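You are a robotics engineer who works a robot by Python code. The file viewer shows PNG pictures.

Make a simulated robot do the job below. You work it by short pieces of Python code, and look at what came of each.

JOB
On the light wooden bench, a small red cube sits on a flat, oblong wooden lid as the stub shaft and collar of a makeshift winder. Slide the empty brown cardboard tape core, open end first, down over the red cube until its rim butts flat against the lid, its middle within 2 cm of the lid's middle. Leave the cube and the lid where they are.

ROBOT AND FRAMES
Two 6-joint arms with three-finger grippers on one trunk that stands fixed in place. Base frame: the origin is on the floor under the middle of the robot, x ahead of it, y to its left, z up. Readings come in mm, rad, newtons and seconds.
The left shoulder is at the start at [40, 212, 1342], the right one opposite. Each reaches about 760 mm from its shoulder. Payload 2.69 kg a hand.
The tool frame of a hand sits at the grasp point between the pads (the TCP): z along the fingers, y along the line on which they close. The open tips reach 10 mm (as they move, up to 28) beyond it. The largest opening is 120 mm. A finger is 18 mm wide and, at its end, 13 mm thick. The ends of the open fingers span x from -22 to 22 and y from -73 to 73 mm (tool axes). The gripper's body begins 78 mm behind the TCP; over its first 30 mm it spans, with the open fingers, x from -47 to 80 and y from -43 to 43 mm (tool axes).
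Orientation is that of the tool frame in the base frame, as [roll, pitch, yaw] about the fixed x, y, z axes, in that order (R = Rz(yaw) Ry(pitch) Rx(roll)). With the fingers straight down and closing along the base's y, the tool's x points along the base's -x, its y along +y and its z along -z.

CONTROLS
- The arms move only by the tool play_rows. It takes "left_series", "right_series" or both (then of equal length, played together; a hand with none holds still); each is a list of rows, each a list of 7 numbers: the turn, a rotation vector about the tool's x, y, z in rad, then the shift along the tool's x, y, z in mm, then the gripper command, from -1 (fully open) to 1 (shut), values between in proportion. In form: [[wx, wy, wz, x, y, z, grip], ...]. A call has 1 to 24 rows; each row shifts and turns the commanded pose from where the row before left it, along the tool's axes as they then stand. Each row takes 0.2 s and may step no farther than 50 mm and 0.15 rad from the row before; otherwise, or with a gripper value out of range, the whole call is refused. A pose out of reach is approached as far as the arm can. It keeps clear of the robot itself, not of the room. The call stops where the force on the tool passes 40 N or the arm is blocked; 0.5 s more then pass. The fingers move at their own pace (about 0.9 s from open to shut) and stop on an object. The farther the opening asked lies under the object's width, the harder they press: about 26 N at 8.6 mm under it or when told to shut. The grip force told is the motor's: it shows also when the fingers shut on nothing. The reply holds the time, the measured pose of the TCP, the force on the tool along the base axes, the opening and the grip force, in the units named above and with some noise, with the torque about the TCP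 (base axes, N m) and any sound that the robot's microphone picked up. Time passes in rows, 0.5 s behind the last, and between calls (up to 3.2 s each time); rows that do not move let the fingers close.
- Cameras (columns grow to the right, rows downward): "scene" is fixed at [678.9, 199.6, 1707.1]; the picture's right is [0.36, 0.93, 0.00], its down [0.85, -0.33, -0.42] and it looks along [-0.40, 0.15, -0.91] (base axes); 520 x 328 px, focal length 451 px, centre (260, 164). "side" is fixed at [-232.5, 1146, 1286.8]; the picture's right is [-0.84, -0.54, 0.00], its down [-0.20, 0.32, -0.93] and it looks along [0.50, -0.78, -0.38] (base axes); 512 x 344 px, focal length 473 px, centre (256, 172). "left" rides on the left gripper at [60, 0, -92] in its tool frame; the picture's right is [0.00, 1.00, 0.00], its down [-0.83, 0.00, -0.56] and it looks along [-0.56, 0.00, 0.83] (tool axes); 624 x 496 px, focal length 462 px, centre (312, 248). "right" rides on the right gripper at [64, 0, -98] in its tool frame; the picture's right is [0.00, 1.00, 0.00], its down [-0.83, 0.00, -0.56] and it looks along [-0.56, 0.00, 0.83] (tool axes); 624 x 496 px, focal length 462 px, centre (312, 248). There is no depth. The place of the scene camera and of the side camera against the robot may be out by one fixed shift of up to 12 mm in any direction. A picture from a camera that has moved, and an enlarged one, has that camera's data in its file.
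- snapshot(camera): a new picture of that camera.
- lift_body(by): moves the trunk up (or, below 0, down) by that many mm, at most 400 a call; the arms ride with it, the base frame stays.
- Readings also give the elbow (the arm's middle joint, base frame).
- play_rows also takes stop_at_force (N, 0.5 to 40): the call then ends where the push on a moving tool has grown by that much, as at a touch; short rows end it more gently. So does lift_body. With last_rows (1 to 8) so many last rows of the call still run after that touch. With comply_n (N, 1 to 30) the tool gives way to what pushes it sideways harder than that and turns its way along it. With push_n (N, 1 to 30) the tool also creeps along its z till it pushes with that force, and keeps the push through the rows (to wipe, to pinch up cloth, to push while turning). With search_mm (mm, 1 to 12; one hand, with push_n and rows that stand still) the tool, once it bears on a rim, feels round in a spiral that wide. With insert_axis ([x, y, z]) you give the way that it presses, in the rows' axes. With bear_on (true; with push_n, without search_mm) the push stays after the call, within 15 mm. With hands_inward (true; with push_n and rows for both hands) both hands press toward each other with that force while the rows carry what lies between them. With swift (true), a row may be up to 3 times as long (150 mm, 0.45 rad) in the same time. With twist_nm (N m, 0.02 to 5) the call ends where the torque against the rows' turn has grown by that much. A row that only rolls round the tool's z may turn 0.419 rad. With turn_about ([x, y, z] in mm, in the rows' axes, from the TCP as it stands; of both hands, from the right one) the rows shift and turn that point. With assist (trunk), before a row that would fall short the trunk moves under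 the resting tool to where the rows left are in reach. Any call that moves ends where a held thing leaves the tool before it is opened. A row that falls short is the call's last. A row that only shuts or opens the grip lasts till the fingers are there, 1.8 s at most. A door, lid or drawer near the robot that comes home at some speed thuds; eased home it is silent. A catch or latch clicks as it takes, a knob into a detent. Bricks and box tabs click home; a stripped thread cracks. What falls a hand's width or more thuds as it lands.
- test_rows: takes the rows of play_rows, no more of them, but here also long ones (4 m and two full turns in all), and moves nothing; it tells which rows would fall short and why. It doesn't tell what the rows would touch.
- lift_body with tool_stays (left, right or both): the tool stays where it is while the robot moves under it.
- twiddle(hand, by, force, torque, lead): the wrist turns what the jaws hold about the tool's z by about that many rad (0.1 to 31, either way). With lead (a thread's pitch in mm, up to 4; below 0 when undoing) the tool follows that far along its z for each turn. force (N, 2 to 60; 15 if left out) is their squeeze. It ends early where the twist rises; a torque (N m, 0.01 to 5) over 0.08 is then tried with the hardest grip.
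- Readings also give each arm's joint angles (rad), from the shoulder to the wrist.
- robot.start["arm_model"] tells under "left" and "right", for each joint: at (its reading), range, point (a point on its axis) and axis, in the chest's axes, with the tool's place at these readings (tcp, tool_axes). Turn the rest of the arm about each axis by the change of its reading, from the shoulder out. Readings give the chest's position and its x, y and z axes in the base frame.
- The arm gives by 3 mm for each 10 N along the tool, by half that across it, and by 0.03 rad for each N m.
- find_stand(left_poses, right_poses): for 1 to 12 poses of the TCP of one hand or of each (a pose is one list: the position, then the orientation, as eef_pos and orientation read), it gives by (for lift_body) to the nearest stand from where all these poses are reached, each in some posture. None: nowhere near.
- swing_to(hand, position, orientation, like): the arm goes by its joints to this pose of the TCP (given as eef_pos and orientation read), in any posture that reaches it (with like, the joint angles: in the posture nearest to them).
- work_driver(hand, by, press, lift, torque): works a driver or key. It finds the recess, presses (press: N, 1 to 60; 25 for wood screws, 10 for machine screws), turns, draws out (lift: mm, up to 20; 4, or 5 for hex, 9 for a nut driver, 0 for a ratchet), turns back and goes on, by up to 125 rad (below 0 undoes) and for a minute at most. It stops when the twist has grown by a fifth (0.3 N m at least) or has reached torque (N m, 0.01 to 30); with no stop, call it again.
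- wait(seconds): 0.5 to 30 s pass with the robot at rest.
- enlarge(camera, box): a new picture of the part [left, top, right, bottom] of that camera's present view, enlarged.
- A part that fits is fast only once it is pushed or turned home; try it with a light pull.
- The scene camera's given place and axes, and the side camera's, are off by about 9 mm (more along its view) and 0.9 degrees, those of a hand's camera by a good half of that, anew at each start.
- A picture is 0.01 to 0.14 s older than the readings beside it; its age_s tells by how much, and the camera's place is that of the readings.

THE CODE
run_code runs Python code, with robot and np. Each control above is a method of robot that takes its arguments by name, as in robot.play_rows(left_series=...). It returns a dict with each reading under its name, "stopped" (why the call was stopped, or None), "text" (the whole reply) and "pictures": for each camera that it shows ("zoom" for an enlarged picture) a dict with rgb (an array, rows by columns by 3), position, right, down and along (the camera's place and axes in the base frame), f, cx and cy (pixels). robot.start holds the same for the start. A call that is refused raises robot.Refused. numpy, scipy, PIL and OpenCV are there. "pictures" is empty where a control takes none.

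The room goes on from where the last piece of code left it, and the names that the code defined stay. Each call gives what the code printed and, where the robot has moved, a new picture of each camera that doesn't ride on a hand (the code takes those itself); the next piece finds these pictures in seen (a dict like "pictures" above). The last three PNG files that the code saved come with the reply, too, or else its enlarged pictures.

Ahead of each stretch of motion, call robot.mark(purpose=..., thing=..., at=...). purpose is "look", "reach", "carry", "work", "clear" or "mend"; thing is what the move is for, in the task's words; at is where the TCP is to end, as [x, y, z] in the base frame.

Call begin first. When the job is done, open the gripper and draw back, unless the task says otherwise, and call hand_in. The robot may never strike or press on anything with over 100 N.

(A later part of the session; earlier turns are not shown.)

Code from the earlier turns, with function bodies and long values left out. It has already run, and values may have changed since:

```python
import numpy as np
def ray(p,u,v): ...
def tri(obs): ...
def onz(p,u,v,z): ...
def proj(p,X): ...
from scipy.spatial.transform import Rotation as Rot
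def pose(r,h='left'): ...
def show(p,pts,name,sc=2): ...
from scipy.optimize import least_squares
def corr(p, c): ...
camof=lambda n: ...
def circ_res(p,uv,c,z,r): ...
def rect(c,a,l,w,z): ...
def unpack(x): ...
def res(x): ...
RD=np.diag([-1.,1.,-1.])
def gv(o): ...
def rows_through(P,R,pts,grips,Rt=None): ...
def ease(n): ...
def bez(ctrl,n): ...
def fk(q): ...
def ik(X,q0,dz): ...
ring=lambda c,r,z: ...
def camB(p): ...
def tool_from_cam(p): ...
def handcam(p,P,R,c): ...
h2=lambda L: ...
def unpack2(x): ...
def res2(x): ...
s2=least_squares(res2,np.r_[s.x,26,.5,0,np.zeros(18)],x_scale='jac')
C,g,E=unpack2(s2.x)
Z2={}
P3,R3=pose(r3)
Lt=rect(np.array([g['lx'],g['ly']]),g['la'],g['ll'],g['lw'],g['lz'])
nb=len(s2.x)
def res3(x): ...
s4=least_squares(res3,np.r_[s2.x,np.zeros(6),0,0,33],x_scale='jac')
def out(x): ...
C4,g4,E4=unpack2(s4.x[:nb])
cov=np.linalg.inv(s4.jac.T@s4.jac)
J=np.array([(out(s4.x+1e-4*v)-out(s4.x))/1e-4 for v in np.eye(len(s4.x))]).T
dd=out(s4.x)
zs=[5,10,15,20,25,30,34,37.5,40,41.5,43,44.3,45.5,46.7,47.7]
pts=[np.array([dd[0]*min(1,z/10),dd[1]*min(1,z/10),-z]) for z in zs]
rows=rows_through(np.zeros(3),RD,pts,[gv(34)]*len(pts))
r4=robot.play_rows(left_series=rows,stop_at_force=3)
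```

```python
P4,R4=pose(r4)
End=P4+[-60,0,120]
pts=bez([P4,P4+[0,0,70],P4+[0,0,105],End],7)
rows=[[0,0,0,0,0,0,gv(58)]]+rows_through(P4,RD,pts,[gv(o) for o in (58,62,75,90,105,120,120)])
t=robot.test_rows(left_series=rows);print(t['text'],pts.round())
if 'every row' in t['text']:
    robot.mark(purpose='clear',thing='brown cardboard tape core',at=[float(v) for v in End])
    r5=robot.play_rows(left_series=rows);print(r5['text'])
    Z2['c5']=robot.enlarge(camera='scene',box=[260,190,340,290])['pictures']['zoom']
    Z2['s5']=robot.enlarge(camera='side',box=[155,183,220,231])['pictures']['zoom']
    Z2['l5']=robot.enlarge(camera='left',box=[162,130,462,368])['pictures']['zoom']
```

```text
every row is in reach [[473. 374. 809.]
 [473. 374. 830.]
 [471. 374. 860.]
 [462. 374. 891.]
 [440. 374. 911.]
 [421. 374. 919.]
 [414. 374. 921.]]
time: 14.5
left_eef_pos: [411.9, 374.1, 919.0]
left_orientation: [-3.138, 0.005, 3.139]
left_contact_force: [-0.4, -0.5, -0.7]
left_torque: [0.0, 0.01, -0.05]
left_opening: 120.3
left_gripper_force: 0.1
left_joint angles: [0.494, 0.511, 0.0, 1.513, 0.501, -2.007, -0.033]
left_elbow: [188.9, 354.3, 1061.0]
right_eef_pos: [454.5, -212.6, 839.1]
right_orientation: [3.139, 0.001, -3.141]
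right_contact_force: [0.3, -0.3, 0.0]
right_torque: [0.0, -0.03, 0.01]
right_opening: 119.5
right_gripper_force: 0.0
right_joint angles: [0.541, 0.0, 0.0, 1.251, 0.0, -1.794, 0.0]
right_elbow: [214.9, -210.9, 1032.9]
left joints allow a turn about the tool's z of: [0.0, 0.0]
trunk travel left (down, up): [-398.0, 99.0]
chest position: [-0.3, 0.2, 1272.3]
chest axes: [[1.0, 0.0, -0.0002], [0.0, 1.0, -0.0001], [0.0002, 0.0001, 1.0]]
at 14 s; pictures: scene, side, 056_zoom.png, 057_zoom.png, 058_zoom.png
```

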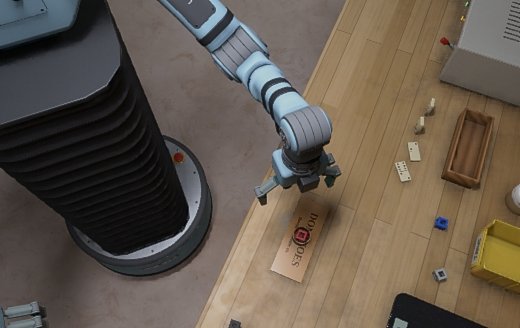

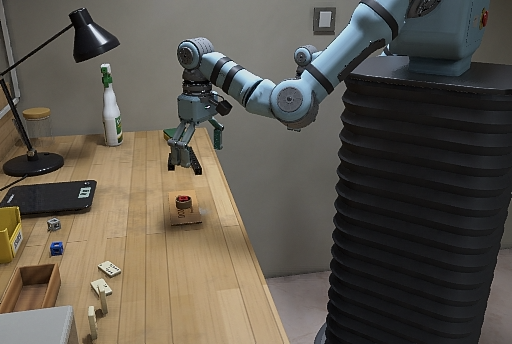

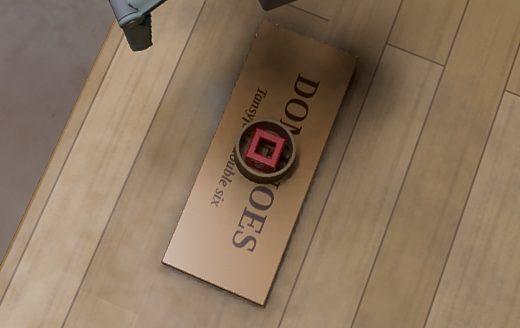

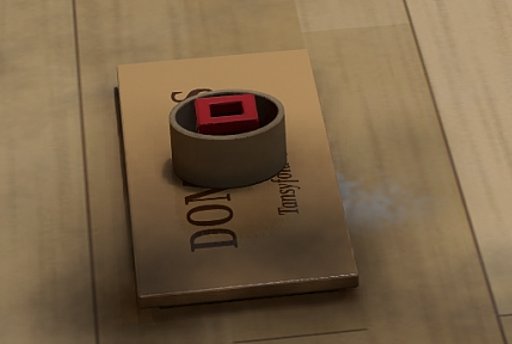

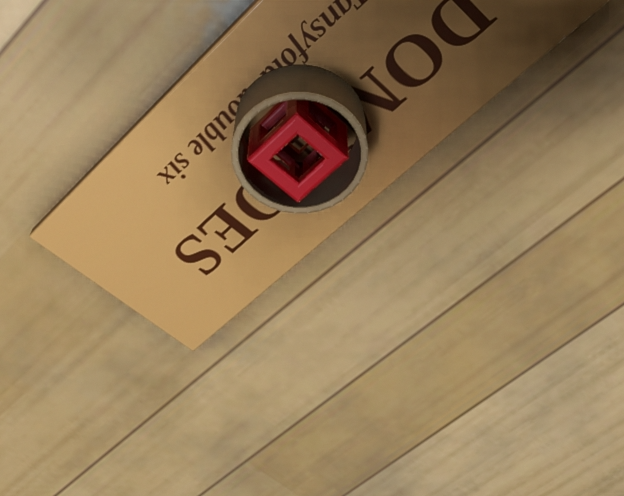

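```python
a_=corr(Z2['c5'],C4['scene']);b_=corr(Z2['s5'],C4['side'])
X,e_=tri([(a_,265.5,148.5),(b_,227,114)])
print('rim centre',X,e_,'offset from lid middle',X[:2]-[g4['lx'],g4['ly']],'rim above lid',X[2]-g4['lz'],'core height',g4['kz']-g4['bz'])
```

```text
rim centre [471.577 374.487 786.642] [0.1, 0.1] offset from lid middle [ 0.059 -0.009] rim above lid 18.523134371540323 core height 18.298197060201232
at 14 s; pictures: none, as the robot has not moved
```

Request:
hand_in()

```text
Handed in.
```

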